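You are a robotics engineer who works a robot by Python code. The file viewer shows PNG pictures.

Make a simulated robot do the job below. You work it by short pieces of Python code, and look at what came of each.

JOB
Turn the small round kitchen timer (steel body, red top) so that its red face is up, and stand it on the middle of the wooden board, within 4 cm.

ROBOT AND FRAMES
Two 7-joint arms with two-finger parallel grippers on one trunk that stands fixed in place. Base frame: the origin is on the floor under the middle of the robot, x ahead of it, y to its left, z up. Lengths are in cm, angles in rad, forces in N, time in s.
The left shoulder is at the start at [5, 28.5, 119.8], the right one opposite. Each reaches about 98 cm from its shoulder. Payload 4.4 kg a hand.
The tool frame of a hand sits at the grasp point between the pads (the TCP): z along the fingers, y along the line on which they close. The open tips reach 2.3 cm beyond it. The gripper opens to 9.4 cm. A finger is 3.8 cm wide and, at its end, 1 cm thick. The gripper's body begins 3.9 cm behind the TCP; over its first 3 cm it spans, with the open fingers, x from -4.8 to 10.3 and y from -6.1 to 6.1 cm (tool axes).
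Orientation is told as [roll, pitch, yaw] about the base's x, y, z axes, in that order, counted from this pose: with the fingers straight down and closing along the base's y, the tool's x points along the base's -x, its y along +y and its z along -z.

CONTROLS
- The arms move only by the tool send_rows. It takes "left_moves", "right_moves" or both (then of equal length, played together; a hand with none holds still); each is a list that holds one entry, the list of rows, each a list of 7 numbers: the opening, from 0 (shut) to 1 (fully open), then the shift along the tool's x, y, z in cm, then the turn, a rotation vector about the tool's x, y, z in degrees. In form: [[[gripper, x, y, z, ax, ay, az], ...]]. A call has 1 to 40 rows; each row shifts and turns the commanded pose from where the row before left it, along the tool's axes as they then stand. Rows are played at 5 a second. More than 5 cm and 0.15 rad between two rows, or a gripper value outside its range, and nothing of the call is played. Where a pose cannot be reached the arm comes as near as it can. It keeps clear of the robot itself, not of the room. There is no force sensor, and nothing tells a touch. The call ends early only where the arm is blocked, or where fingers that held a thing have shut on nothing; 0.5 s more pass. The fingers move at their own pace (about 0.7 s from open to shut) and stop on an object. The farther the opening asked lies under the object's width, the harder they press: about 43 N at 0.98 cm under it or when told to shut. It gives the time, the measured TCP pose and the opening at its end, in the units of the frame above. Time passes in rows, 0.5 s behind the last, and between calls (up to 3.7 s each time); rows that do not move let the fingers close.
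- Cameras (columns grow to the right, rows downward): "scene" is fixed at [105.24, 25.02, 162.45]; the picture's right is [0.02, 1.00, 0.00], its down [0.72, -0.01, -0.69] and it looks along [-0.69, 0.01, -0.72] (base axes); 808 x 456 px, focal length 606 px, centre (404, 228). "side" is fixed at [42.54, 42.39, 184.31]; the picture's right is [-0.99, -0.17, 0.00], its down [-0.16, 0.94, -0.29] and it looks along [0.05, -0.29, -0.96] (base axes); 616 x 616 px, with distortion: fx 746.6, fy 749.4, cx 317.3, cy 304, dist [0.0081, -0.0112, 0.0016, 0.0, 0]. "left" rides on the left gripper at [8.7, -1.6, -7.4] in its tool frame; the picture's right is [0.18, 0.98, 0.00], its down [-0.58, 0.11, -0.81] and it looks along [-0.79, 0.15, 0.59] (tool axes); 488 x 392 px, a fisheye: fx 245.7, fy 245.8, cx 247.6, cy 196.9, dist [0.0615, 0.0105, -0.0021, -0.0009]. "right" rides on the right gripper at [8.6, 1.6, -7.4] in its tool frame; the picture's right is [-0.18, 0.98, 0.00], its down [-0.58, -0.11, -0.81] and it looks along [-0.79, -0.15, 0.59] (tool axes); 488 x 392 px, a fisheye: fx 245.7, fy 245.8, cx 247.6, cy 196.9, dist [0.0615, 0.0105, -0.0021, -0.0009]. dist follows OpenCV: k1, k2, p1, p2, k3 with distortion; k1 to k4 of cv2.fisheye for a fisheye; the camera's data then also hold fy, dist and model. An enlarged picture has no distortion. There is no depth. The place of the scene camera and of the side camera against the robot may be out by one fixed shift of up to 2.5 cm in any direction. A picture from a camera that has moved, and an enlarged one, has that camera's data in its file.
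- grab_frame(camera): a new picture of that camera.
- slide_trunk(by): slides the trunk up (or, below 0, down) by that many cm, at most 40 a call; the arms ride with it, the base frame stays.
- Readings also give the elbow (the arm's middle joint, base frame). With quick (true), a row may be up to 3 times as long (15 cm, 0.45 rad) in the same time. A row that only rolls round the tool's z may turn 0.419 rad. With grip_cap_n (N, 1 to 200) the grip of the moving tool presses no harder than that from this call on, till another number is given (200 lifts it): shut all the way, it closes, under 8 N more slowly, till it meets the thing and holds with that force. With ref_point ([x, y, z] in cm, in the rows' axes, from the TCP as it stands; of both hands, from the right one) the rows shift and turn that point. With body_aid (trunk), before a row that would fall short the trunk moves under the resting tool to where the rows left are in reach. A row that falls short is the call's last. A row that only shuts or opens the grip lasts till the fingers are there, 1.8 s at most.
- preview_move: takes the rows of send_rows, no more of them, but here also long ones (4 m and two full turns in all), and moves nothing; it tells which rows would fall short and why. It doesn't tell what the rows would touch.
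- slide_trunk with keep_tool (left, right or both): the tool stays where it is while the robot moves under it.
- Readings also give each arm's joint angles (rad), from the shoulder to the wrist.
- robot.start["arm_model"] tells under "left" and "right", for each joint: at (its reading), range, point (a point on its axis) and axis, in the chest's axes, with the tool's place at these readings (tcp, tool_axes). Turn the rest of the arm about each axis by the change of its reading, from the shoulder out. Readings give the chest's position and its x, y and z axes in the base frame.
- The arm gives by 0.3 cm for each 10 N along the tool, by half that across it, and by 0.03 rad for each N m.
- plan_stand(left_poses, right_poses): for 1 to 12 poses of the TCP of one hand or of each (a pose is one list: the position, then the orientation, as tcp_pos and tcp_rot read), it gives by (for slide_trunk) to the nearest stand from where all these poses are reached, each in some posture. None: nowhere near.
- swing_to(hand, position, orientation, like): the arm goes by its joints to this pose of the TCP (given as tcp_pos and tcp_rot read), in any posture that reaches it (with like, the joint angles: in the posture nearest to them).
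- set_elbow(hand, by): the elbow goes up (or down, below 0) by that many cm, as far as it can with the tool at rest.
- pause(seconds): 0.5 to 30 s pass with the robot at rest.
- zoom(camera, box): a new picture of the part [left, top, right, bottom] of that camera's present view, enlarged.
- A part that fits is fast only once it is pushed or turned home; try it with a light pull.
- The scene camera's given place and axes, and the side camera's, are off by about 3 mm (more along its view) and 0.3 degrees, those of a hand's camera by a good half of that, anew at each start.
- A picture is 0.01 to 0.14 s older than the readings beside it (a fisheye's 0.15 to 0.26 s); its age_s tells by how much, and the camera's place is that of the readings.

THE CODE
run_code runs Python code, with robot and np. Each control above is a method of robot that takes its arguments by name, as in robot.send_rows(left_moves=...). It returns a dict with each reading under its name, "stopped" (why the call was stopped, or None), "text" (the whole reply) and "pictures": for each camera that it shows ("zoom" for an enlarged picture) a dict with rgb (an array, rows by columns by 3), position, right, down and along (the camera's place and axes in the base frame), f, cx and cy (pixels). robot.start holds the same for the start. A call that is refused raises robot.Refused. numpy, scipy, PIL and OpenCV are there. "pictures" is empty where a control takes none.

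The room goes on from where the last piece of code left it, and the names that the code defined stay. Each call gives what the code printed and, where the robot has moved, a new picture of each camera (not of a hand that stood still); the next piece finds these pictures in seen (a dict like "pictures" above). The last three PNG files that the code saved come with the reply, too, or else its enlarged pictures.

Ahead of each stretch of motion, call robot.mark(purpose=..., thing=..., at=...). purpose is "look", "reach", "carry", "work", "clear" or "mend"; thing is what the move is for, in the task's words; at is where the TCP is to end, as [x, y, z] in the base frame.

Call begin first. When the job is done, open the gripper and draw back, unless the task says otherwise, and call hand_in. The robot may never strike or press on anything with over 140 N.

Request:
begin()

```text
The code runs in /workdir/runs/start0.
time_s: 0.0
left_tcp_pos: [43.31, 53.3, 124.04]
left_tcp_rot: [0.0, 0.0, 0.0]
left_gripper_width: 9.4
left_joint angles: [0.047, 1.937, 0.213, 1.93, 2.007, -1.674, 0.412]
left_elbow: [6.11, 67.83, 135.18]
right_tcp_pos: [51.05, 1.46, 125.81]
right_tcp_rot: [0.0, 0.0, 0.002]
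right_gripper_width: 9.39
right_joint angles: [1.789, 0.227, -1.29, 1.625, -1.328, 1.881, -1.674]
right_elbow: [45.22, -36.07, 129.28]
trunk travel left (down, up): [-27.8, 28.6]
chest position: [0.14, -0.04, 119.88]
chest axes: [[1.0, 0.0, 0.0], [0.0, 1.0, 0.0], [0.0, 0.0, 1.0]]
at 0 s; pictures: scene, right, left, side
```

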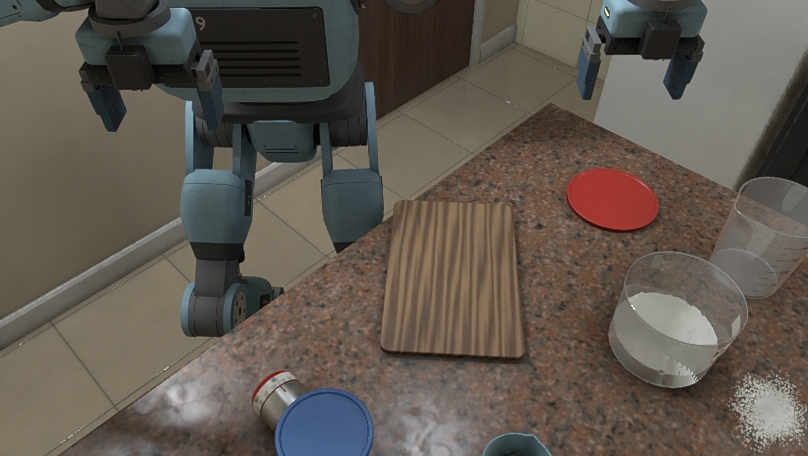

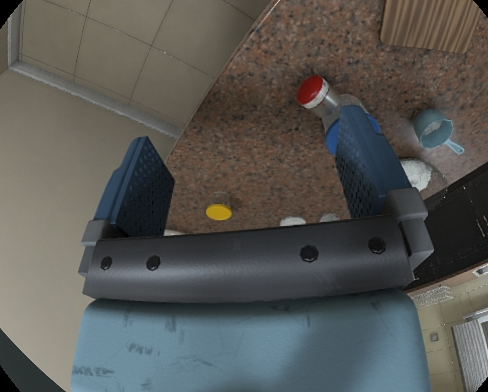

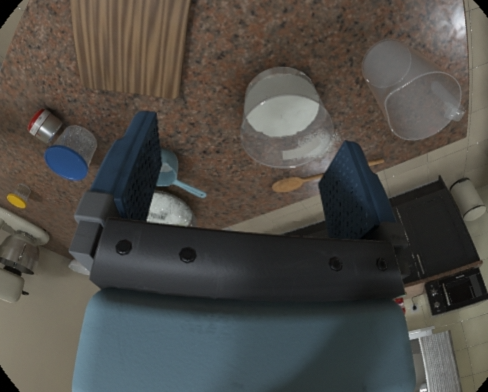

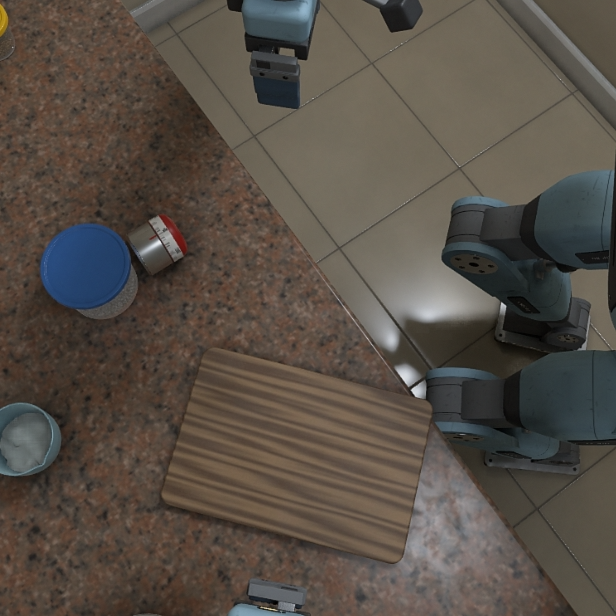

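```python
import json
print(robot.start.keys())
print(robot.start['arm_model'])
for k,p in robot.start['pictures'].items():
    print(k,{a:b for a,b in p.items() if a!='rgb'})
z1=robot.zoom(camera='side',box=[90,190,210,310])
z2=robot.zoom(camera='scene',box=[230,345,390,456])
z3=robot.zoom(camera='right',box=[275,55,375,155])
for z in (z1,z2,z3):
    p=z['pictures']['zoom'];print(p['rgb'].shape,{a:b for a,b in p.items() if a!='rgb'})
```

```text
dict_keys(['stopped', 'text', 'time_s', 'left_tcp_pos', 'left_tcp_rot', 'left_gripper_width', 'left_joint angles', 'left_elbow', 'right_tcp_pos', 'right_tcp_rot', 'right_gripper_width', 'right_joint angles', 'right_elbow', 'trunk travel left (down, up)', 'chest position', 'chest axes', 'pictures', 'arm_model'])
{'left': {'at': [0.04765, 1.93697, 0.21293, 1.92946, 2.0073, -1.67342, 0.41242], 'range': [[-1.15192, 2.96706], [-0.40143, 2.56563], [-2.56563, 2.56563], [0.03491, 2.51327], [-2.86234, 2.86234], [-2.00713, 2.00713], [-3.00197, 3.00197]], 'point': [[5.0, 20.94, 0.0], [5.0, 28.5, 0.0], [4.78, 40.26, 4.51], [6.22, 67.56, 15.51], [18.53, 64.16, 17.66], [43.32, 53.31, 20.45], [43.32, 53.31, 14.95]], 'axis': [[0.0, -1.0, 0.0], [0.9989, 0.0, 0.0477], [0.0171, -0.9337, -0.3577], [0.2545, 0.35, -0.9015], [-0.9114, 0.3986, -0.1025], [-0.4007, -0.9162, 0.0001], [0.0, 0.0001, 1.0]], 'slides': [False, False, False, False, False, False, False], 'tcp': [43.32, 53.31, 4.25], 'tool_axes': [[-1.0, -0.0001, 0.0], [-0.0001, 1.0, -0.0001], [0.0, -0.0001, -1.0]]}, 'right': {'at': [1.78966, 0.22637, -1.28997, 1.62543, -1.32837, 1.88094, -1.67395], 'range': [[-1.15192, 2.96706], [-0.40143, 2.56563], [-2.56563, 2.56563], [0.03491, 2.51327], [-2.86234, 2.86234], [-2.00713, 2.00713], [-3.00197, 3.00197]], 'point': [[5.0, -20.94, 0.0], [5.0, -28.5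, 0.0], [16.99, -31.33, 2.66], [45.25, -36.05, 9.52], [48.43, -24.27, 13.88], [51.09, 1.49, 22.19], [51.09, 1.49, 16.69]], 'axis': [[0.0, -1.0, 0.0], [0.217, 0.0, -0.9762], [0.9513, -0.2244, 0.2115], [-0.2693, -0.2701, 0.9244], [0.0981, 0.9472, 0.3054], [-0.9947, 0.103, 0.0], [0.0, 0.0001, -1.0]], 'slides': [False, False, False, False, False, False, False], 'tcp': [51.09, 1.49, 5.99], 'tool_axes': [[-1.0, 0.0, 0.0], [0.0, 1.0, 0.0001], [0.0, 0.0001, -1.0]]}}
scene {'position': array([105.24,  25.02, 162.45]), 'right': array([0.0177, 0.9998, 0.    ]), 'down': array([ 0.7242, -0.0128, -0.6895]), 'along': array([-0.6894,  0.0122, -0.7243]), 'f': 606.3, 'cx': 404.0, 'cy': 228.0, 'age_s': 0.061}
right {'position': array([ 42.53,   3.06, 133.36]), 'right': array([ 0.1841,  0.9829, -0.    ]), 'down': array([ 0.5815, -0.1089,  0.8062]), 'along': array([ 0.7924, -0.1484, -0.5916]), 'f': 245.7, 'cx': 247.6, 'cy': 196.9, 'fy': 245.8, 'dist': array([ 0.0615,  0.0105, -0.0021, -0.0009]), 'model': 'fisheye', 'age_s': 0.228}
left {'position': array([ 34.66,  51.51, 131.58]), 'right': array([-1.856e-01,  9.826e-01,  2.000e-04]), 'down': array([0.5819, 0.1097, 0.8058]), 'along': array([ 0.7918,  0.1497, -0.5922]), 'f': 245.7, 'cx': 247.6, 'cy': 196.9, 'fy': 245.8, 'dist': array([ 0.0615,  0.0105, -0.0021, -0.0009]), 'model': 'fisheye', 'age_s': 0.236}
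side {'position': array([ 42.54,  42.39, 184.31]), 'right': array([-0.9855, -0.1698,  0.    ]), 'down': array([-0.1625,  0.9431, -0.2902]), 'along': array([ 0.0493, -0.286 , -0.957 ]), 'f': 746.6, 'cx': 317.3, 'cy': 304.0, 'fy': 749.4, 'dist': array([ 0.0081, -0.0112,  0.0016,  0.    ,  0.    ]), 'model': 'radial', 'age_s': 0.069}
(616, 616, 3) {'position': array([ 42.54,  42.39, 184.31]), 'right': array([-0.9855, -0.1698,  0.    ]), 'down': array([-0.1625,  0.9431, -0.2902]), 'along': array([ 0.0493, -0.286 , -0.957 ]), 'f': 3832.5, 'cx': 1166.5, 'cy': 584.5, 'age_s': 0.069}
(456, 808, 3) {'position': array([105.24,  25.02, 162.45]), 'right': array([0.0177, 0.9998, 0.    ]), 'down': array([ 0.7242, -0.0128, -0.6895]), 'along': array([-0.6894,  0.0122, -0.7243]), 'f': 2490.7, 'cx': 790.2, 'cy': -480.6, 'age_s': 0.061}
(488, 488, 3) {'position': array([ 42.53,   3.06, 133.36]), 'right': array([ 0.1841,  0.9829, -0.    ]), 'down': array([ 0.5815, -0.1089,  0.8062]), 'along': array([ 0.7924, -0.1484, -0.5916]), 'f': 941.9, 'cx': -101.5, 'cy': 650.1, 'age_s': 0.228}
at 0 s; pictures: 002_zoom.png, 003_zoom.png, 004_zoom.png
```

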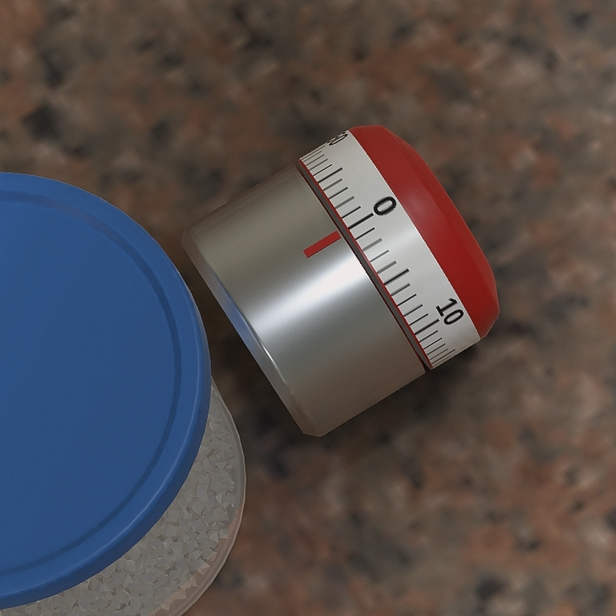

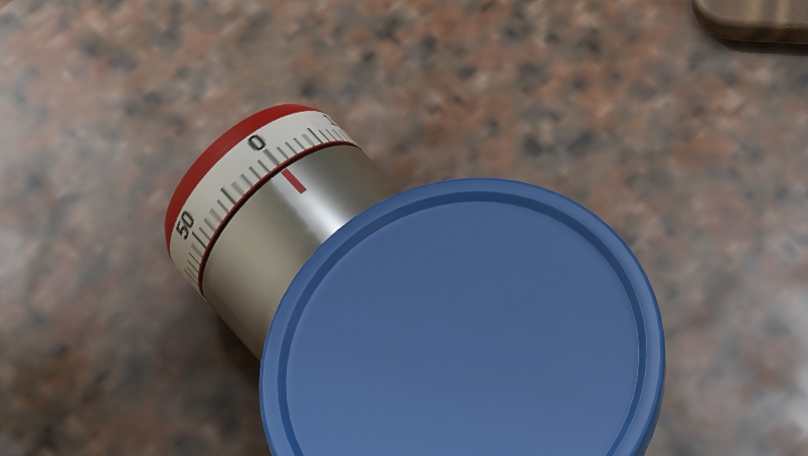

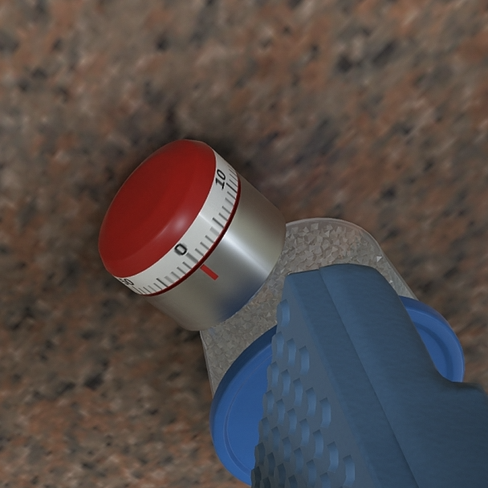

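```python
Z={'side':z1['pictures']['zoom'],'scene':z2['pictures']['zoom'],'right':z3['pictures']['zoom']}
z4=robot.zoom(camera='left',box=[15,95,110,190]);Z['left']=z4['pictures']['zoom']
z5=robot.zoom(camera='left',box=[60,0,200,120]);Z['leftb']=z5['pictures']['zoom']
z6=robot.zoom(camera='right',box=[368,0,488,100]);Z['rightb']=z6['pictures']['zoom']
for k in ('left','leftb','rightb'):
    p=Z[k];print(p['rgb'].shape,{a:b for a,b in p.items() if a!='rgb'})
```

```text
(488, 488, 3) {'position': array([ 34.66,  51.51, 131.58]), 'right': array([-1.856e-01,  9.826e-01,  2.000e-04]), 'down': array([0.5819, 0.1097, 0.8058]), 'along': array([ 0.7918,  0.1497, -0.5922]), 'f': 672.1, 'cx': 899.3, 'cy': 451.1, 'age_s': 0.236}
(488, 488, 3) {'position': array([ 34.66,  51.51, 131.58]), 'right': array([-1.856e-01,  9.826e-01,  2.000e-04]), 'down': array([0.5819, 0.1097, 0.8058]), 'along': array([ 0.7918,  0.1497, -0.5922]), 'f': 513.4, 'cx': 590.9, 'cy': 637.3, 'age_s': 0.236}
(488, 488, 3) {'position': array([ 42.53,   3.06, 133.36]), 'right': array([ 0.1841,  0.9829, -0.    ]), 'down': array([ 0.5815, -0.1089,  0.8062]), 'along': array([ 0.7924, -0.1484, -0.5916]), 'f': 286.6, 'cx': -126.9, 'cy': 614.5, 'age_s': 0.228}
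at 0 s; pictures: 005_zoom.png, 006_zoom.png, 007_zoom.png
```

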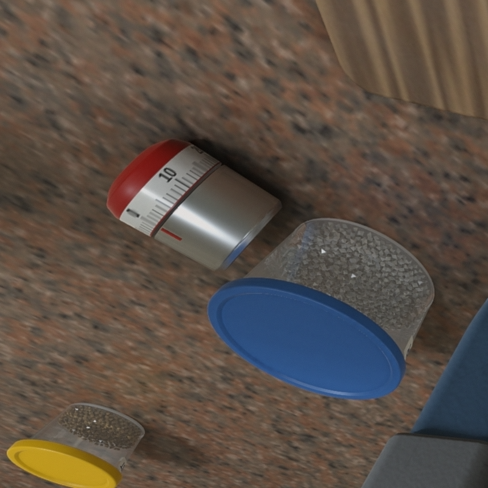

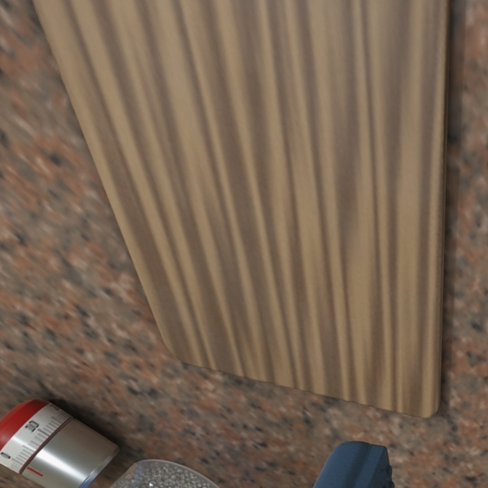

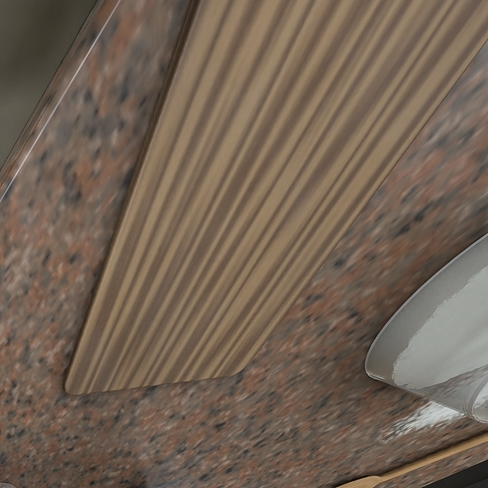

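```python
import cv2
from scipy.spatial.transform import Rotation as Rot
def ray(p,u,v):
    f=p['f'];fy=p.get('fy',f)
    K=np.array([[f,0,p['cx']],[0,fy,p['cy']],[0,0,1.]])
    pt=np.array([[[u,v]]],float)
    m=p.get('model')
    if m=='fisheye': x,y=cv2.fisheye.undistortPoints(pt,K,np.array(p['dist'],float))[0,0]
    elif m=='radial': x,y=cv2.undistortPoints(pt,K,np.array(p['dist'],float))[0,0]
    else: x,y=(u-p['cx'])/f,(v-p['cy'])/fy
    d=x*np.array(p['right'])+y*np.array(p['down'])+np.array(p['along'])
    return np.array(p['position'],float),d/np.linalg.norm(d)
def proj(p,X):
    X=np.atleast_2d(X)-np.array(p['position'])
    C=np.stack([X@p['right'],X@p['down'],X@p['along']],1)
    f=p['f'];fy=p.get('fy',f)
    K=np.array([[f,0,p['cx']],[0,fy,p['cy']],[0,0,1.]])
    m=p.get('model')
    if m=='fisheye': return cv2.fisheye.projectPoints(C[:,None,:],np.zeros(3),np.zeros(3),K,np.array(p['dist'],float))[0][:,0]
    if m=='radial': return cv2.projectPoints(C,np.zeros(3),np.zeros(3),K,np.array(p['dist'],float))[0][:,0]
    return np.stack([f*C[:,0]/C[:,2]+p['cx'],fy*C[:,1]/C[:,2]+p['cy']],1)
def tri(rs):
    A=np.zeros((3,3));b=np.zeros(3)
    for o,d in rs:
        M=np.eye(3)-np.outer(d,d);A+=M;b+=M@o
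    X=np.linalg.solve(A,b)
    return X,[float(np.linalg.norm(np.cross(X-o,d))) for o,d in rs]
def onz(r,z):
    o,d=r;return o+d*(z-o[2])/d[2]
np.set_printoptions(precision=2,suppress=True)
P0=robot.start['pictures']
# red mark free end
m={'side':(306,253),'scene':(302,191),'right':(215,278),'left':(181,239)}
R={k:ray(Z[k],*v) for k,v in m.items()}
print(tri([R['side'],R['scene']]),tri([R['left'],R['right']]),tri(list(R.values())))
m={'side':(385,206),'scene':(257,142),'right':(180.5,250),'left':(133,213)}
R={k:ray(Z[k],*v) for k,v in m.items()}
print(tri([R['side'],R['scene']]),tri([R['left'],R['right']]),tri(list(R.values())))
# board corners
for a,b in [((208,346),(379,352)),((160,501),(526,359)),((403,565),(514,204)),((433,401),(396,199))]:
    print(tri([ray(P0['side'],*a),ray(P0['scene'],*b)]))
print(tri([ray(Z['leftb'],170,358),ray(Z['rightb'],61,396)]))
print(tri([ray(Z['leftb'],438,420),ray(Z['rightb'],240,375)]))
print('lid',tri([ray(P0['side'],86,266),ray(P0['scene'],324,428)]))
```

```text
(array([69.3 , 11.46, 96.72]), [0.03685764855527539, 0.03685764855527603]) (array([68.32, 12.33, 96.04]), [0.14674903623191107, 0.14674903623192506]) (array([68.89, 11.71, 95.89]), [0.7897287208007518, 0.36880447116473847, 0.8608349322271265, 0.2667296073414675])
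(array([67.67,  9.94, 96.71]), [0.05183122341514638, 0.05183122341513052]) (array([66.68, 10.77, 96.08]), [0.1607862571252909, 0.1607862571252967]) (array([67.26, 10.15, 95.92]), [0.7772694354238519, 0.33992643024493296, 0.8591691495679514, 0.23150791526919812])
(array([60.28, 22.37, 90.69]), [0.02420339557867321, 0.02420339557867897])
(array([61.89, 42.19, 90.97]), [0.06958807419624044, 0.06958807419623586])
(array([32.04, 44.61, 91.16]), [0.2769038584631167, 0.2769038584631285])
(array([30.99, 24.82, 91.65]), [0.16793366772044666, 0.16793366772045065])
(array([59.15, 23.41, 91.08]), [0.14364281066540002, 0.14364281066541665])
(array([60.72, 43.28, 91.02]), [0.043915928003875525, 0.04391592800384776])
lid (array([75.24, 16.91, 99.33]), [0.10670989705957051, 0.10670989705956546])
at 0 s; pictures: none, as the robot has not moved
```

```python
z=robot.zoom(camera='side',box=[25,180,205,360]);Z['side2']=z['pictures']['zoom']
z=robot.zoom(camera='side',box=[150,310,450,610]);Z['sideb']=z['pictures']['zoom']
z=robot.zoom(camera='scene',box=[290,185,620,371]);Z['sceneb']=z['pictures']['zoom']
```

```text
at 0 s; pictures: 008_zoom.png, 009_zoom.png, 010_zoom.png
```

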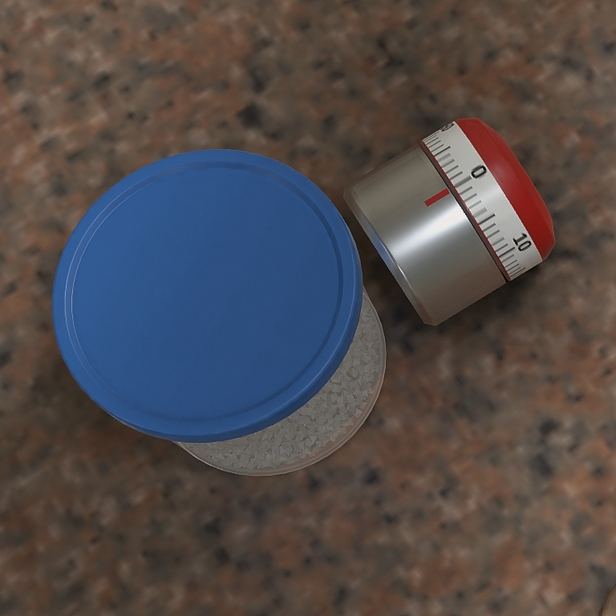

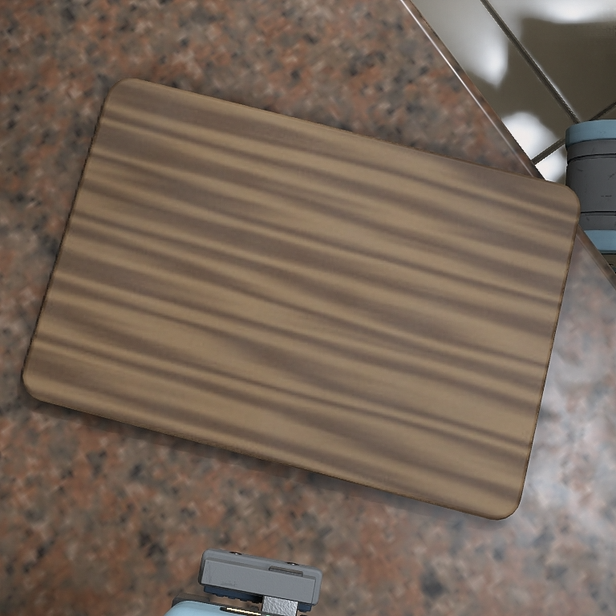

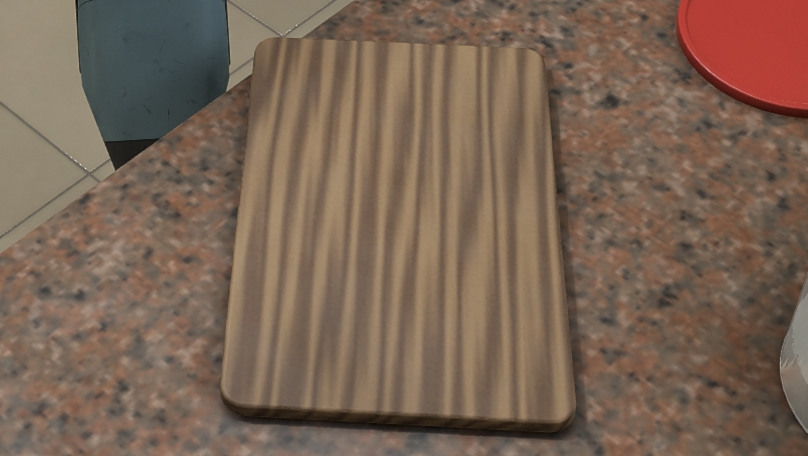

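```python
from PIL import Image
sh=np.array([-0.99,0.85,-0.65])
def fix(p):
    q=dict(p);q['position']=np.array(p['position'])+sh;return q
C={k:(fix(v) if k.startswith('s') else v) for k,v in Z.items()}
P={k:(fix(v) if k.startswith('s') else v) for k,v in P0.items()}
def ortho(p,x0,x1,y0,y1,z,res=0.1):
    xs=np.arange(x0,x1,res);ys=np.arange(y0,y1,res)
    X,Y=np.meshgrid(xs,ys,indexing='ij')
    uv=proj(p,np.stack([X.ravel(),Y.ravel(),np.full(X.size,z)],1)).reshape(*X.shape,2).astype(np.float32)
    return cv2.remap(p['rgb'],uv[...,0],uv[...,1],cv2.INTER_LINEAR)
def hp(a):
    a=a.astype(np.float32).mean(2);a=cv2.GaussianBlur(a,(0,0),1.5)-cv2.GaussianBlur(a,(0,0),10);return (a-a.mean())/a.std()
def sweep(a,b,box,zs):
    out=[]
    for z in zs:
        A=hp(ortho(a,*box,z));B=hp(ortho(b,*box,z))
        r=cv2.matchTemplate(A,B[15:-15,15:-15],cv2.TM_CCOEFF_NORMED)
        _,mx,_,loc=cv2.minMaxLoc(r)
        out.append((round(z,2),round(float(r[15,15]),2),round(mx,2),(loc[1]-15,loc[0]-15)))
    return out
for pr in (('left','right'),('side','scene'),('side','right'),('side','left'),('scene','left')):
    print(pr,sweep(P[pr[0]],P[pr[1]],(50,61,9,21) if pr[1]!='left' and pr[0]!='left' else (62,70,24,36),np.arange(88.5,91,0.5)))
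# board
def line_int(a,b,c,d):
    l1=np.cross([*a,1],[*b,1]);l2=np.cross([*c,1],[*d,1]);x=np.cross(l1,l2);return x[:2]/x[2]
e=[((140,79),(562,183)),((580,210),(520,505)),((497,519),(36,398)),((22,375),(107,95))]
cs=[line_int(*e[i],*e[(i+1)%4]) for i in range(4)]
e2=[((254,50),(221,385)),((275,38),(530,48)),((545,62),(576,405)),((555,421),(240,405))]
cs2=[line_int(*e2[i],*e2[(i+1)%4]) for i in range(4)]
B=[]
for a,b in zip(cs,cs2):
    r=tri([ray(C['sideb'],*a),ray(C['sceneb'],*b)]);print(r);B.append(r[0])
B=np.array(B);print(B.mean(0))
```

```text
('left', 'right') [(np.float64(88.5), 0.13, 0.87, (7, -15)), (np.float64(89.0), 0.05, 0.93, (6, -11)), (np.float64(89.5), 0.2, 0.92, (4, -5)), (np.float64(90.0), 0.55, 0.89, (3, 1)), (np.float64(90.5), 0.02, 0.83, (2, 6))]
('side', 'scene') [(np.float64(88.5), -0.08, 0.97, (11, -3)), (np.float64(89.0), 0.09, 0.99, (7, -2)), (np.float64(89.5), 0.65, 0.99, (3, -1)), (np.float64(90.0), 0.93, 0.98, (-1, 0)), (np.float64(90.5), 0.27, 0.97, (-5, 0))]
('side', 'right') [(np.float64(88.5), 0.08, 0.71, (3, -8)), (np.float64(89.0), 0.18, 0.73, (4, -5)), (np.float64(89.5), 0.32, 0.73, (4, -2)), (np.float64(90.0), 0.29, 0.74, (5, 1)), (np.float64(90.5), 0.1, 0.75, (6, 4))]
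('side', 'left') [(np.float64(88.5), 0.09, 0.89, (-6, 5)), (np.float64(89.0), 0.41, 0.9, (-4, 3)), (np.float64(89.5), 0.82, 0.9, (-1, 1)), (np.float64(90.0), 0.84, 0.9, (1, -1)), (np.float64(90.5), 0.44, 0.89, (4, -3))]
('scene', 'left') [(np.float64(88.5), -0.02, 0.5, (-15, 7)), (np.float64(89.0), 0.0, 0.56, (-11, 4)), (np.float64(89.5), 0.16, 0.45, (-5, 2)), (np.float64(90.0), 0.35, 0.42, (2, -1)), (np.float64(90.5), 0.01, 0.36, (7, -4))]
(array([29.69, 25.46, 90.42]), [0.07302750663715521, 0.07302750663715377])
(array([31.13, 45.37, 90.36]), [0.055484974720148746, 0.05548497472016011])
(array([60.99, 43.04, 90.86]), [0.036471946022078996, 0.036471946022065035])
(array([59.49, 23.3 , 90.91]), [0.046900613165865745, 0.04690061316586832])
[45.33 34.29 90.64]
at 0 s; pictures: none, as the robot has not moved
```

```python
for a,b in ((C['leftb'],C['rightb']),(C['sideb'],C['rightb']),(C['leftb'],C['sceneb'])):
    print(sweep(a,b,(48,58,26,41),np.arange(90.5,92.6,0.25)))
from scipy.optimize import least_squares
# seam (dial lower edge) points in four views
seam={'side':[(299,161),(322,188),(349,228),(382,279),(410,326),(431,368)],
      'scene':[(203,270),(212,240),(240,203),(280,168),(320,146),(355,143)],
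      'right':[(135,294),(165,290),(200,263),(228,225),(240,190)],
      'left':[(152,236),(165,216),(190,189),(219,162)]}
def res(x):
    c=x[:3];a=np.array([np.cos(x[3]),np.sin(x[3]),0]);r=x[4];o=[]
    for k,v in seam.items():
        t=np.linspace(0,2*np.pi,2000);b=np.cross([0,0,1],a)
        pts=c+r*(np.outer(np.cos(t),b)+np.outer(np.sin(t),[0,0,1]))
        uv=proj(C[k],pts);s=(c-C[k]['position'])@C[k]['along']/C[k]['f']
        for q in v:o.append(np.min(np.linalg.norm(uv-q,axis=1))*s)
    return o
s=least_squares(res,[67.4,11.4,93,np.radians(-137),3.1],diff_step=1e-3);print(s.x,np.degrees(s.x[3]),np.array(s.fun))
lid={'side2':[(53,310),(100,198),(200,151),(300,178),(360,262),(345,360),(290,418),(200,442),(110,415)],
     'left':[(208,308),(240,281),(300,286),(370,321),(405,365),(370,398),(300,385),(235,347)],
     'scene':[(260,380),(290,283),(380,200),(480,178),(590,215),(655,305),(660,410)]}
def res2(x):
    c=x[:3];r=x[3];o=[]
    for k,v in lid.items():
        for q in v:o.append(np.linalg.norm(onz(ray(C[k],*q),c[2])-c)-r)
    return o
s2=least_squares(res2,[74,17.7,98.5,5]);print(s2.x,np.array(s2.fun))
```

```text
[(np.float64(90.5), -0.59, 0.99, (3, -9)), (np.float64(90.75), -0.45, 0.99, (2, -6)), (np.float64(91.0), 0.39, 0.99, (1, -3)), (np.float64(91.25), 0.99, 0.99, (0, 0)), (np.float64(91.5), 0.43, 0.99, (-1, 3)), (np.float64(91.75), -0.46, 0.99, (4, 5)), (np.float64(92.0), -0.61, 0.99, (3, 8)), (np.float64(92.25), -0.19, 0.99, (2, 11)), (np.float64(92.5), 0.27, 0.99, (1, 14))]
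[(np.float64(90.5), -0.56, 0.96, (3, -7)), (np.float64(90.75), -0.16, 0.97, (3, -5)), (np.float64(91.0), 0.52, 0.98, (4, -3)), (np.float64(91.25), 0.97, 0.99, (4, -1)), (np.float64(91.5), 0.76, 1.0, (5, 1)), (np.float64(91.75), 0.06, 1.0, (6, 3)), (np.float64(92.0), -0.53, 1.0, (7, 5)), (np.float64(92.25), -0.64, 1.0, (8, 7)), (np.float64(92.5), -0.38, 0.99, (9, 9))]
[(np.float64(90.5), 0.6, 0.97, (6, -3)), (np.float64(90.75), 0.85, 0.98, (6, -2)), (np.float64(91.0), 0.98, 0.98, (-2, 0)), (np.float64(91.25), 0.94, 0.99, (-2, 1)), (np.float64(91.5), 0.75, 0.99, (-9, 3)), (np.float64(91.75), 0.44, 0.99, (-10, 4)), (np.float64(92.0), 0.1, 0.99, (-10, 5)), (np.float64(92.25), -0.2, 0.99, (-11, 6)), (np.float64(92.5), -0.42, 0.98, (-11, 7))]
[67.69 11.34 92.83 -2.38  3.15] -136.44416674360644 [0.06 0.12 0.13 0.14 0.12 0.05 0.11 0.01 0.03 0.04 0.02 0.01 0.02 0.06
 0.05 0.01 0.04 0.2  0.1  0.1  0.09]
[74.63 17.7  98.05  5.54] [-0.17 -0.03  0.   -0.16  0.01  0.17  0.17 -0.06 -0.19 -0.05 -0.12  0.19
  0.2   0.1   0.27  0.25  0.03 -0.12 -0.02  0.07 -0.   -0.16 -0.23 -0.15]
at 0 s; pictures: none, as the robot has not moved
```

```python
seamc=s.x[:3].copy();ang=s.x[3]
a=np.array([np.cos(ang),np.sin(ang),0]);up=np.array([0,0,1.]);b=np.cross(up,a)
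def overlay(p,c,a,prof,scale=1):
    im=cv2.resize(np.ascontiguousarray(p['rgb']),None,fx=scale,fy=scale)
    u=np.cross(a,[0.3,0.1,1]);u/=np.linalg.norm(u);w=np.cross(a,u);t=np.linspace(0,2*np.pi,80)
    for h,r in prof:
        uv=(proj(p,c+h*a+r*(np.outer(np.cos(t),u)+np.outer(np.sin(t),w))))*scale
        cv2.polylines(im,[np.round(uv*16).astype(np.int32)],True,(0,255,0),1,cv2.LINE_AA,4)
    return im
prof=[(-3.4,2.85),(-3.15,3.1),(0,3.1),(1.4,3.1),(2.6,2.0)]
ims=[cv2.resize(overlay(C[k],seamc,a,prof),(600,600)) for k in ('side','right','left')]
Image.fromarray(np.hstack(ims)).save('ov.png')
R0=np.diag([-1.,1,-1])
def Rof(rpy): return Rot.from_euler('xyz',rpy).as_matrix()@R0
def rpyof(R): return Rot.from_matrix(R@R0.T).as_euler('xyz')
def grasp_pose(seamc,a,e=55,along=0.25,above=0.6):
    e=np.radians(e);z=-a*np.cos(e)-up*np.sin(e);x=a*np.sin(e)-up*np.cos(e)
    return seamc+along*a+above*up,np.stack([x,np.cross(z,x),z],1)
def place_R(head,e=35):
    h=np.array([np.cos(np.radians(head)),np.sin(np.radians(head)),0]);e=np.radians(e)
    z=h*np.cos(e)-up*np.sin(e);x=h*np.sin(e)+up*np.cos(e)
    return np.stack([x,np.cross(z,x),z],1)
def rows_from(p,R,poses):
    rows=[]
    for g,q,S in poses:
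        rows.append([float(g),*map(float,R.T@(q-p)),*map(float,np.degrees(Rot.from_matrix(R.T@S).as_rotvec()))]);p,R=q,S
    return rows
pg,Rg=grasp_pose(seamc,a);print(pg,rpyof(Rg))
p0=np.array(robot.start['right_tcp_pos']);Rs=Rof(robot.start['right_tcp_rot'])
Bc=np.array([45.3,34.3,91.3])
for head in (100,120,135,150):
    Rp=place_R(head);print(head,Rp@Rg.T@a)
    pp=Bc+Rp@Rg.T@(pg-(seamc-3.4*a))
    poses=[(1,pg-10*Rg[:,2],Rg),(1,pg,Rg),(1,pg-9*Rg[:,2],Rg),(1,pp+5*up,Rp),(1,pp,Rp),(1,pp-8*Rp[:,2],Rp)]
    r=robot.preview_move(right_moves=[rows_from(p0,Rs,poses)]);print(pp,r['text'])
```

```text
[67.51 11.16 93.43] [-0.   -0.61  0.76]
100 [ 0. -0.  1.]
[45.4  33.71 94.95] every row is in reach
120 [ 0. -0.  1.]
[45.6  33.78 94.95] every row is in reach
135 [ 0. -0.  1.]
[45.72 33.88 94.95] every row is in reach
150 [ 0. -0.  1.]
[45.82 34.   94.95] right hand would fall short: row 4, 5, 6 (row 4: joint 2 at its end (1 is at the shoulder); short by 0.8 cm and 0.052 rad; the last pose is in reach with the trunk moved by -5.0 cm; with body_aid the robot looks for a place from which the rows are in reach)
at 0 s; pictures: scene, side, ov.png
```

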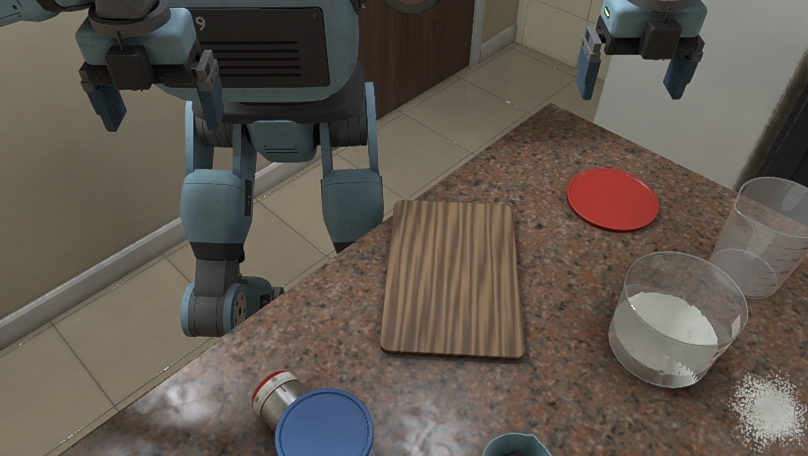

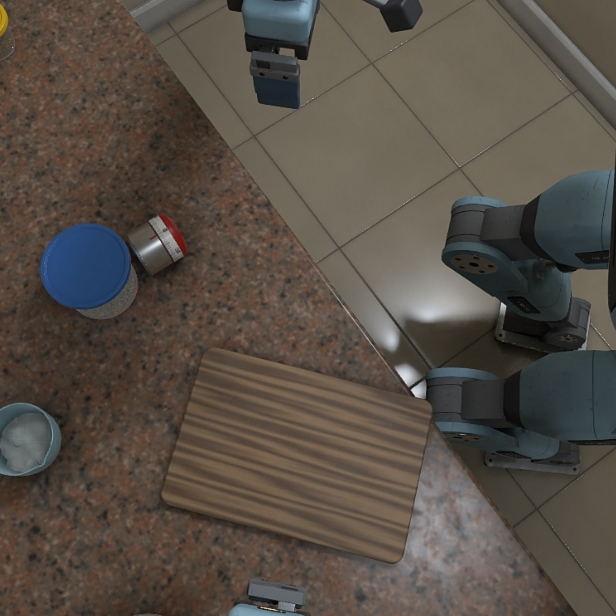

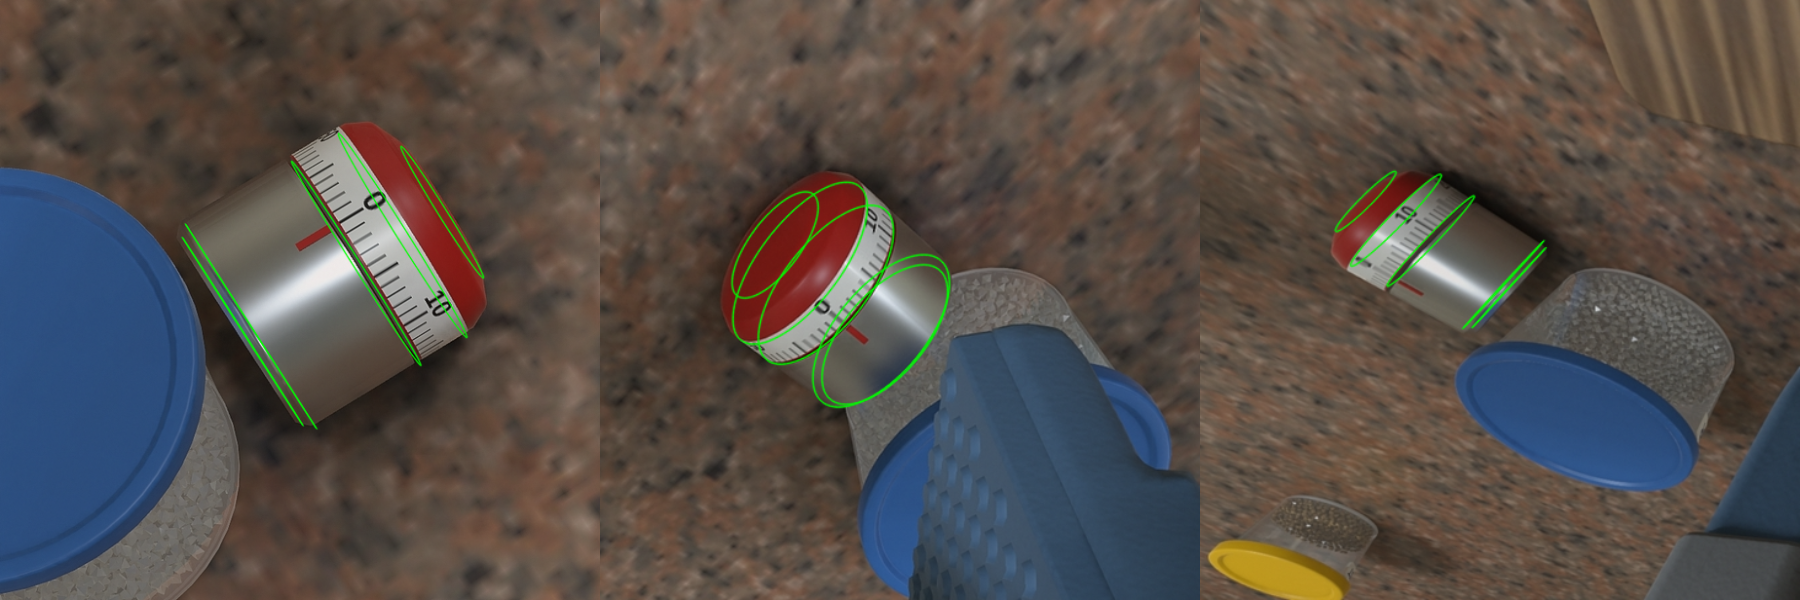

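```python
from math import comb
def path(ctrl,Ra,Rb,n,g,r0=0.0,r1=1.0):
    ctrl=np.array(ctrl,float);k=len(ctrl)-1
    T=np.linspace(0,1,400);Bz=sum(np.outer(comb(k,i)*T**i*(1-T)**(k-i),ctrl[i]) for i in range(k+1))
    L=np.r_[0,np.cumsum(np.linalg.norm(np.diff(Bz,axis=0),axis=1))];L/=L[-1]
    w=Rot.from_matrix(Rb@Ra.T).as_rotvec();out=[]
    ss=lambda t:t*t*(3-2*t)
    for i in range(1,n+1):
        t=i/n;q=np.array([np.interp(ss(t),L,Bz[:,j]) for j in range(3)])
        out.append((g,q,Rot.from_rotvec(w*ss(np.clip((t-r0)/(r1-r0),0,1))).as_matrix()@Ra))
    return out
cur=[p0,Rs]
def go(poses,**kw):
    rows=rows_from(cur[0],cur[1],poses)
    r=robot.send_rows(right_moves=[rows],**kw)
    cur[0],cur[1]=poses[-1][1],poses[-1][2]
    print(r['text']);print('cmd',cur[0],np.round(rpyof(cur[1]),3).tolist())
    return r
def chk(poses):
    rows=np.array(rows_from(cur[0],cur[1],poses))
    t=robot.preview_move(right_moves=[rows.tolist()])['text']
    print(len(rows),np.linalg.norm(rows[:,1:4],axis=1).max(),np.radians(np.linalg.norm(rows[:,4:],axis=1).max()),t)
    return 'every row' in t
pg,Rg=grasp_pose(seamc,a,55,0.0,0.75)
pre=pg-8*Rg[:,2]
ps=path([p0,pre-6*Rg[:,2],pre],Rs,Rg,13,1.0)
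if chk(ps):
    robot.mark(purpose='reach',thing='kitchen timer',at=pg.tolist())
    r=go(ps)
```

```text
13 3.423694719781642 0.11104470245916982 every row is in reach
time_s: 3.1
left_tcp_pos: [43.31, 53.3, 124.04]
left_tcp_rot: [0.0, 0.0, 0.0]
left_gripper_width: 9.4
left_joint angles: [0.047, 1.937, 0.213, 1.929, 2.007, -1.674, 0.412]
left_elbow: [6.11, 67.83, 135.18]
right_tcp_pos: [64.46, 8.2, 100.1]
right_tcp_rot: [-0.003, -0.612, 0.761]
right_gripper_width: 9.39
right_joint angles: [1.503, 0.236, -1.639, 1.559, -2.018, 0.986, -2.442]
right_elbow: [46.28, -36.13, 117.1]
right joints allow a turn about the tool's z of: [6.109, -0.698]
trunk travel left (down, up): [-27.8, 28.6]
chest position: [0.13, -0.03, 119.85]
chest axes: [[1.0, 0.0, 0.0], [0.0, 1.0, -0.0001], [0.0, 0.0001, 1.0]]
cmd [ 64.37   8.17 100.13] [0.0, -0.611, 0.76]
at 3 s; pictures: scene, right, side
```

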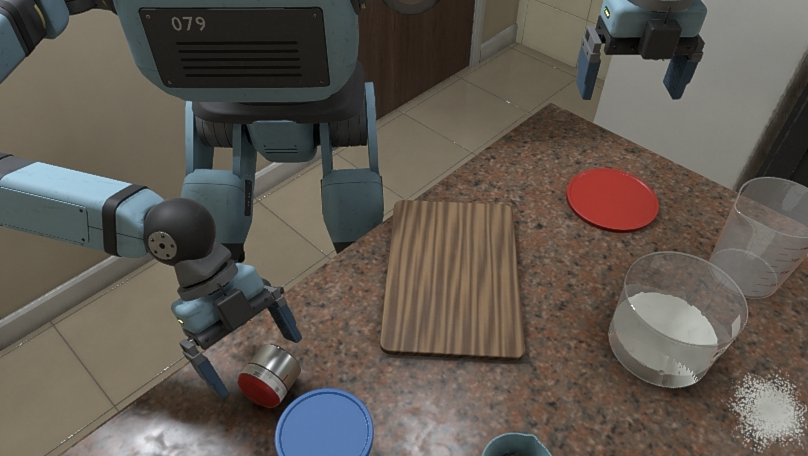

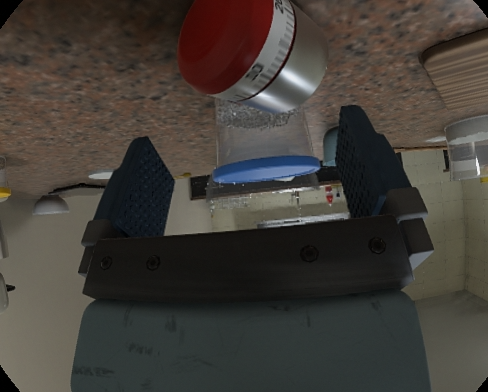

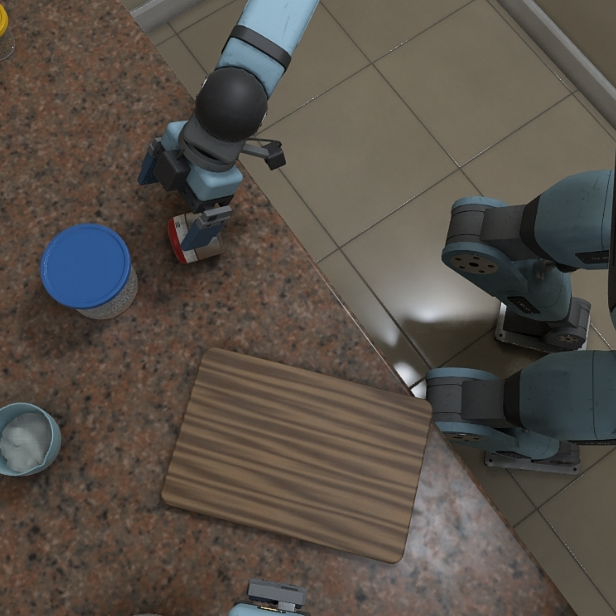

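```python
S1={k:(fix(v) if k.startswith('s') else v) for k,v in seen.items()}
D={}
D['side']=fix(robot.zoom(camera='side',box=[135,180,255,300])['pictures']['zoom'])
D['scene']=fix(robot.zoom(camera='scene',box=[180,320,380,433])['pictures']['zoom'])
D['left']=robot.zoom(camera='left',box=[5,70,100,165])['pictures']['zoom']
D['right']=robot.zoom(camera='right',box=[160,0,350,150])['pictures']['zoom']
for k,p in D.items():print(k,p['rgb'].shape,{a:b for a,b in p.items() if a!='rgb'})
Image.fromarray(D['side']['rgb']).save('a.png');Image.fromarray(D['scene']['rgb']).save('b.png')
Image.fromarray(np.hstack([D['left']['rgb'],D['right']['rgb']])).save('c.png')
```

```text
side (616, 616, 3) {'position': array([ 41.55,  43.24, 183.66]), 'right': array([-0.99, -0.17,  0.  ]), 'down': array([-0.16,  0.94, -0.29]), 'along': array([ 0.05, -0.29, -0.96]), 'f': 3835.2, 'cx': 936.0, 'cy': 635.6, 'age_s': 0.079}
scene (456, 808, 3) {'position': array([104.25,  25.87, 161.8 ]), 'right': array([0.02, 1.  , 0.  ]), 'down': array([ 0.72, -0.01, -0.69]), 'along': array([-0.69,  0.01, -0.72]), 'f': 2446.6, 'cx': 904.4, 'cy': -371.3, 'age_s': 0.072}
left (488, 488, 3) {'position': array([ 34.66,  51.52, 131.57]), 'right': array([-0.19,  0.98,  0.  ]), 'down': array([0.58, 0.11, 0.81]), 'along': array([ 0.79,  0.15, -0.59]), 'f': 587.8, 'cx': 881.3, 'cy': 516.8, 'age_s': 0.246}
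right (488, 488, 3) {'position': array([ 55.16,   1.53, 101.27]), 'right': array([-0.57,  0.82,  0.1 ]), 'down': array([ 0.08, -0.07,  0.99]), 'along': array([ 0.82,  0.57, -0.03]), 'f': 494.4, 'cx': 222.7, 'cy': 546.1, 'age_s': 0.239}
at 3 s; pictures: a.png, b.png, c.png
```

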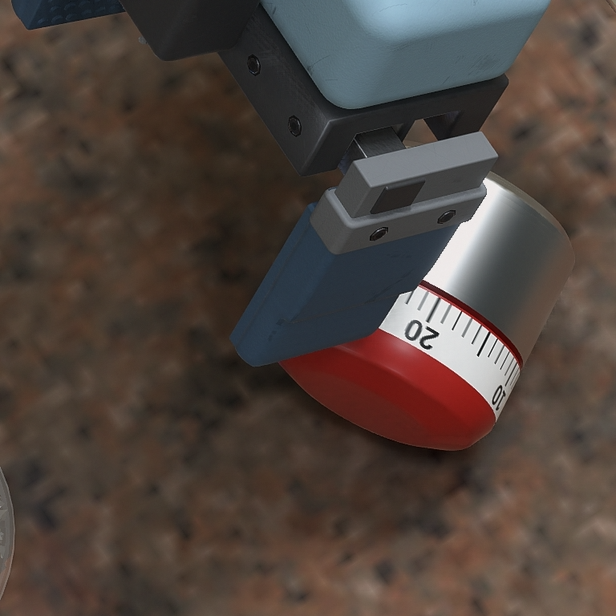

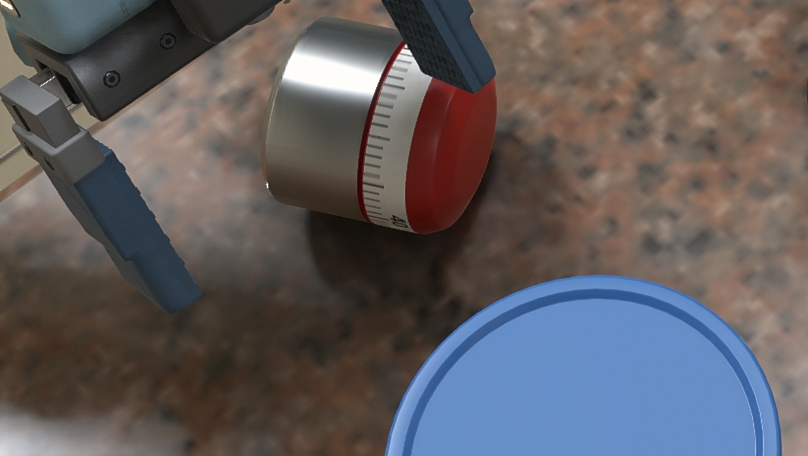

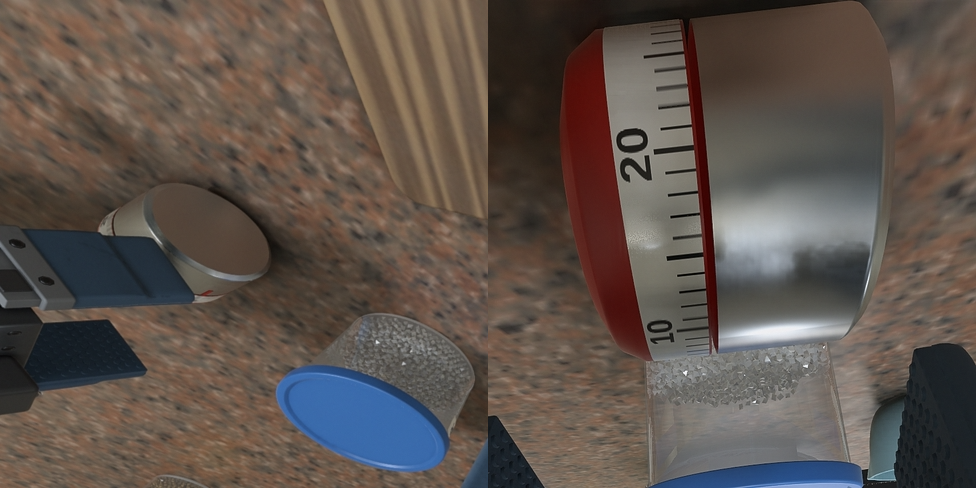

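```python
def snap():
    G={}
    for k in ('scene','side','left','right'):
        r=robot.grab_frame(camera=k);v=r['pictures'][k];G[k]=fix(v) if k.startswith('s') else v
    print(r['text'])
    return G
G=snap()
Image.fromarray(G['side']['rgb']).save('a.png');Image.fromarray(G['scene']['rgb']).save('b.png')
Image.fromarray(np.hstack([G['left']['rgb'],G['right']['rgb']])).save('c.png')
```

```text
taken
at 3 s; pictures: a.png, b.png, c.png
```

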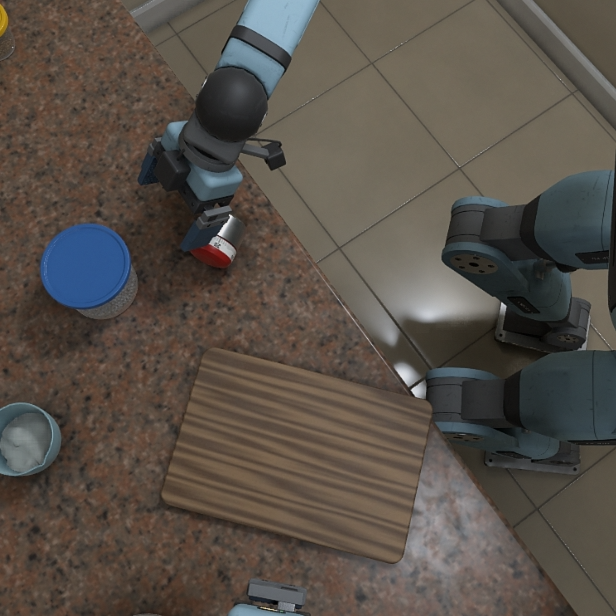

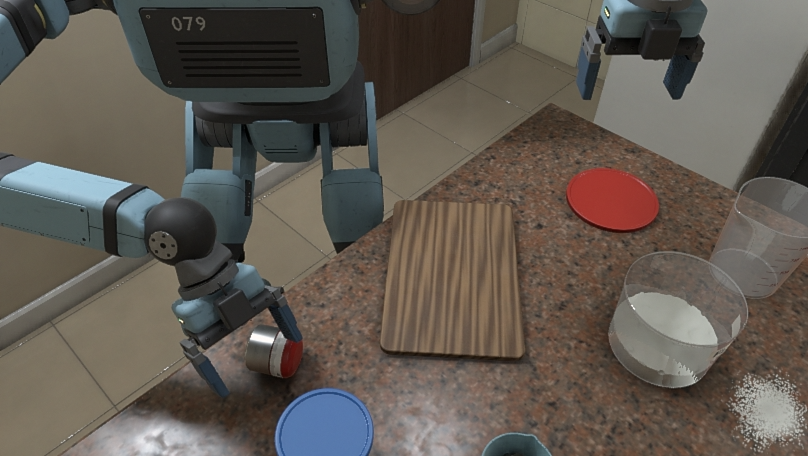

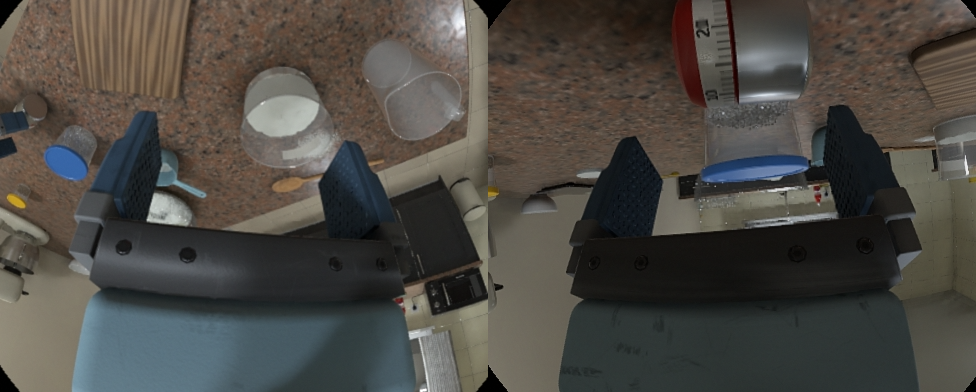

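```python
print(tri([ray(S1['side'],195,237),ray(S1['scene'],269,376)]),[S1[k]['age_s'] for k in S1],list(S1))
print(tri([ray(G['side'],217,241),ray(G['scene'],274,351)]),[G[k]['age_s'] for k in G])
print('edge',onz(ray(G['side'],250,172),89.9),onz(ray(G['side'],330,283),89.9))
```

```text
(array([63.77,  9.27, 91.77]), [0.15216072649143644, 0.15216072649143197]) [0.105, 0.239, 0.246, 0.046] ['scene', 'right', 'left', 'side']
(array([60.6 ,  9.65, 92.66]), [0.1603876693026858, 0.1603876693026852]) [0.072, 0.079, 0.246, 0.239]
edge [58.81 -1.98 89.9 ] [45.21 12.08 89.9 ]
at 3 s; pictures: none, as the robot has not moved
```

```python
r=robot.pause(seconds=0.5);print(r['text'])
```

```text
time_s: 3.7
left_tcp_pos: [43.31, 53.3, 124.04]
left_tcp_rot: [0.0, 0.0, 0.0]
left_gripper_width: 9.4
left_joint angles: [0.047, 1.937, 0.213, 1.929, 2.007, -1.674, 0.412]
left_elbow: [6.11, 67.83, 135.18]
right_tcp_pos: [64.46, 8.18, 100.11]
right_tcp_rot: [-0.002, -0.612, 0.759]
right_gripper_width: 9.39
right_joint angles: [1.504, 0.237, -1.639, 1.56, -2.018, 0.986, -2.442]
right_elbow: [46.28, -36.13, 117.1]
trunk travel left (down, up): [-27.8, 28.6]
chest position: [0.13, -0.04, 119.85]
chest axes: [[1.0, 0.0, 0.0], [0.0, 1.0, 0.0], [0.0, 0.0, 1.0]]
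at 4 s; pictures: scene, side
```

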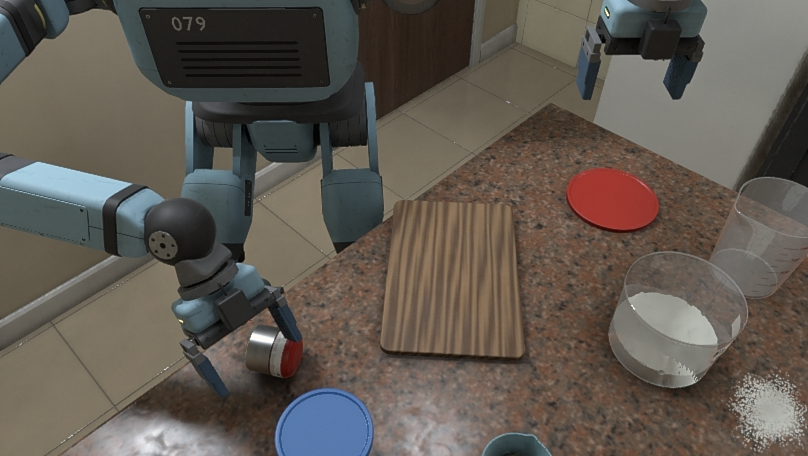

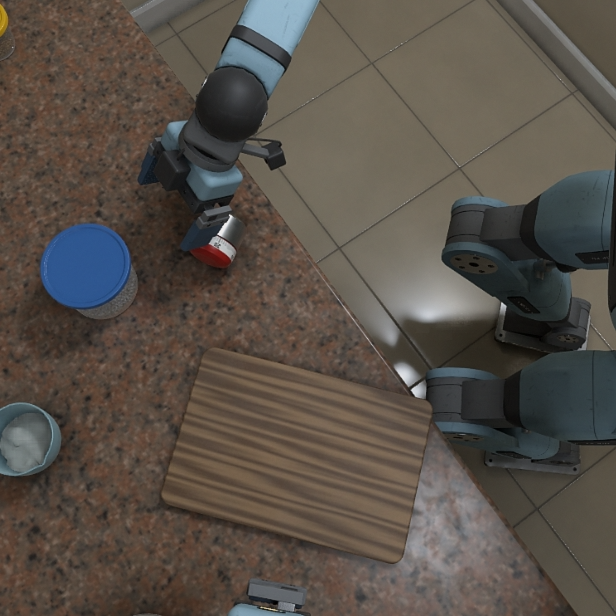

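```python
D={}
D['side']=fix(robot.zoom(camera='side',box=[160,190,262,292])['pictures']['zoom'])
D['scene']=fix(robot.zoom(camera='scene',box=[205,312,345,391])['pictures']['zoom'])
D['left']=robot.zoom(camera='left',box=[0,55,85,140])['pictures']['zoom']
D['right']=robot.zoom(camera='right',box=[190,0,380,150])['pictures']['zoom']
Image.fromarray(D['side']['rgb']).save('a.png');Image.fromarray(D['scene']['rgb']).save('b.png')
Image.fromarray(np.hstack([D['left']['rgb'],D['right']['rgb']])).save('c.png')
```

```text
at 4 s; pictures: a.png, b.png, c.png
```

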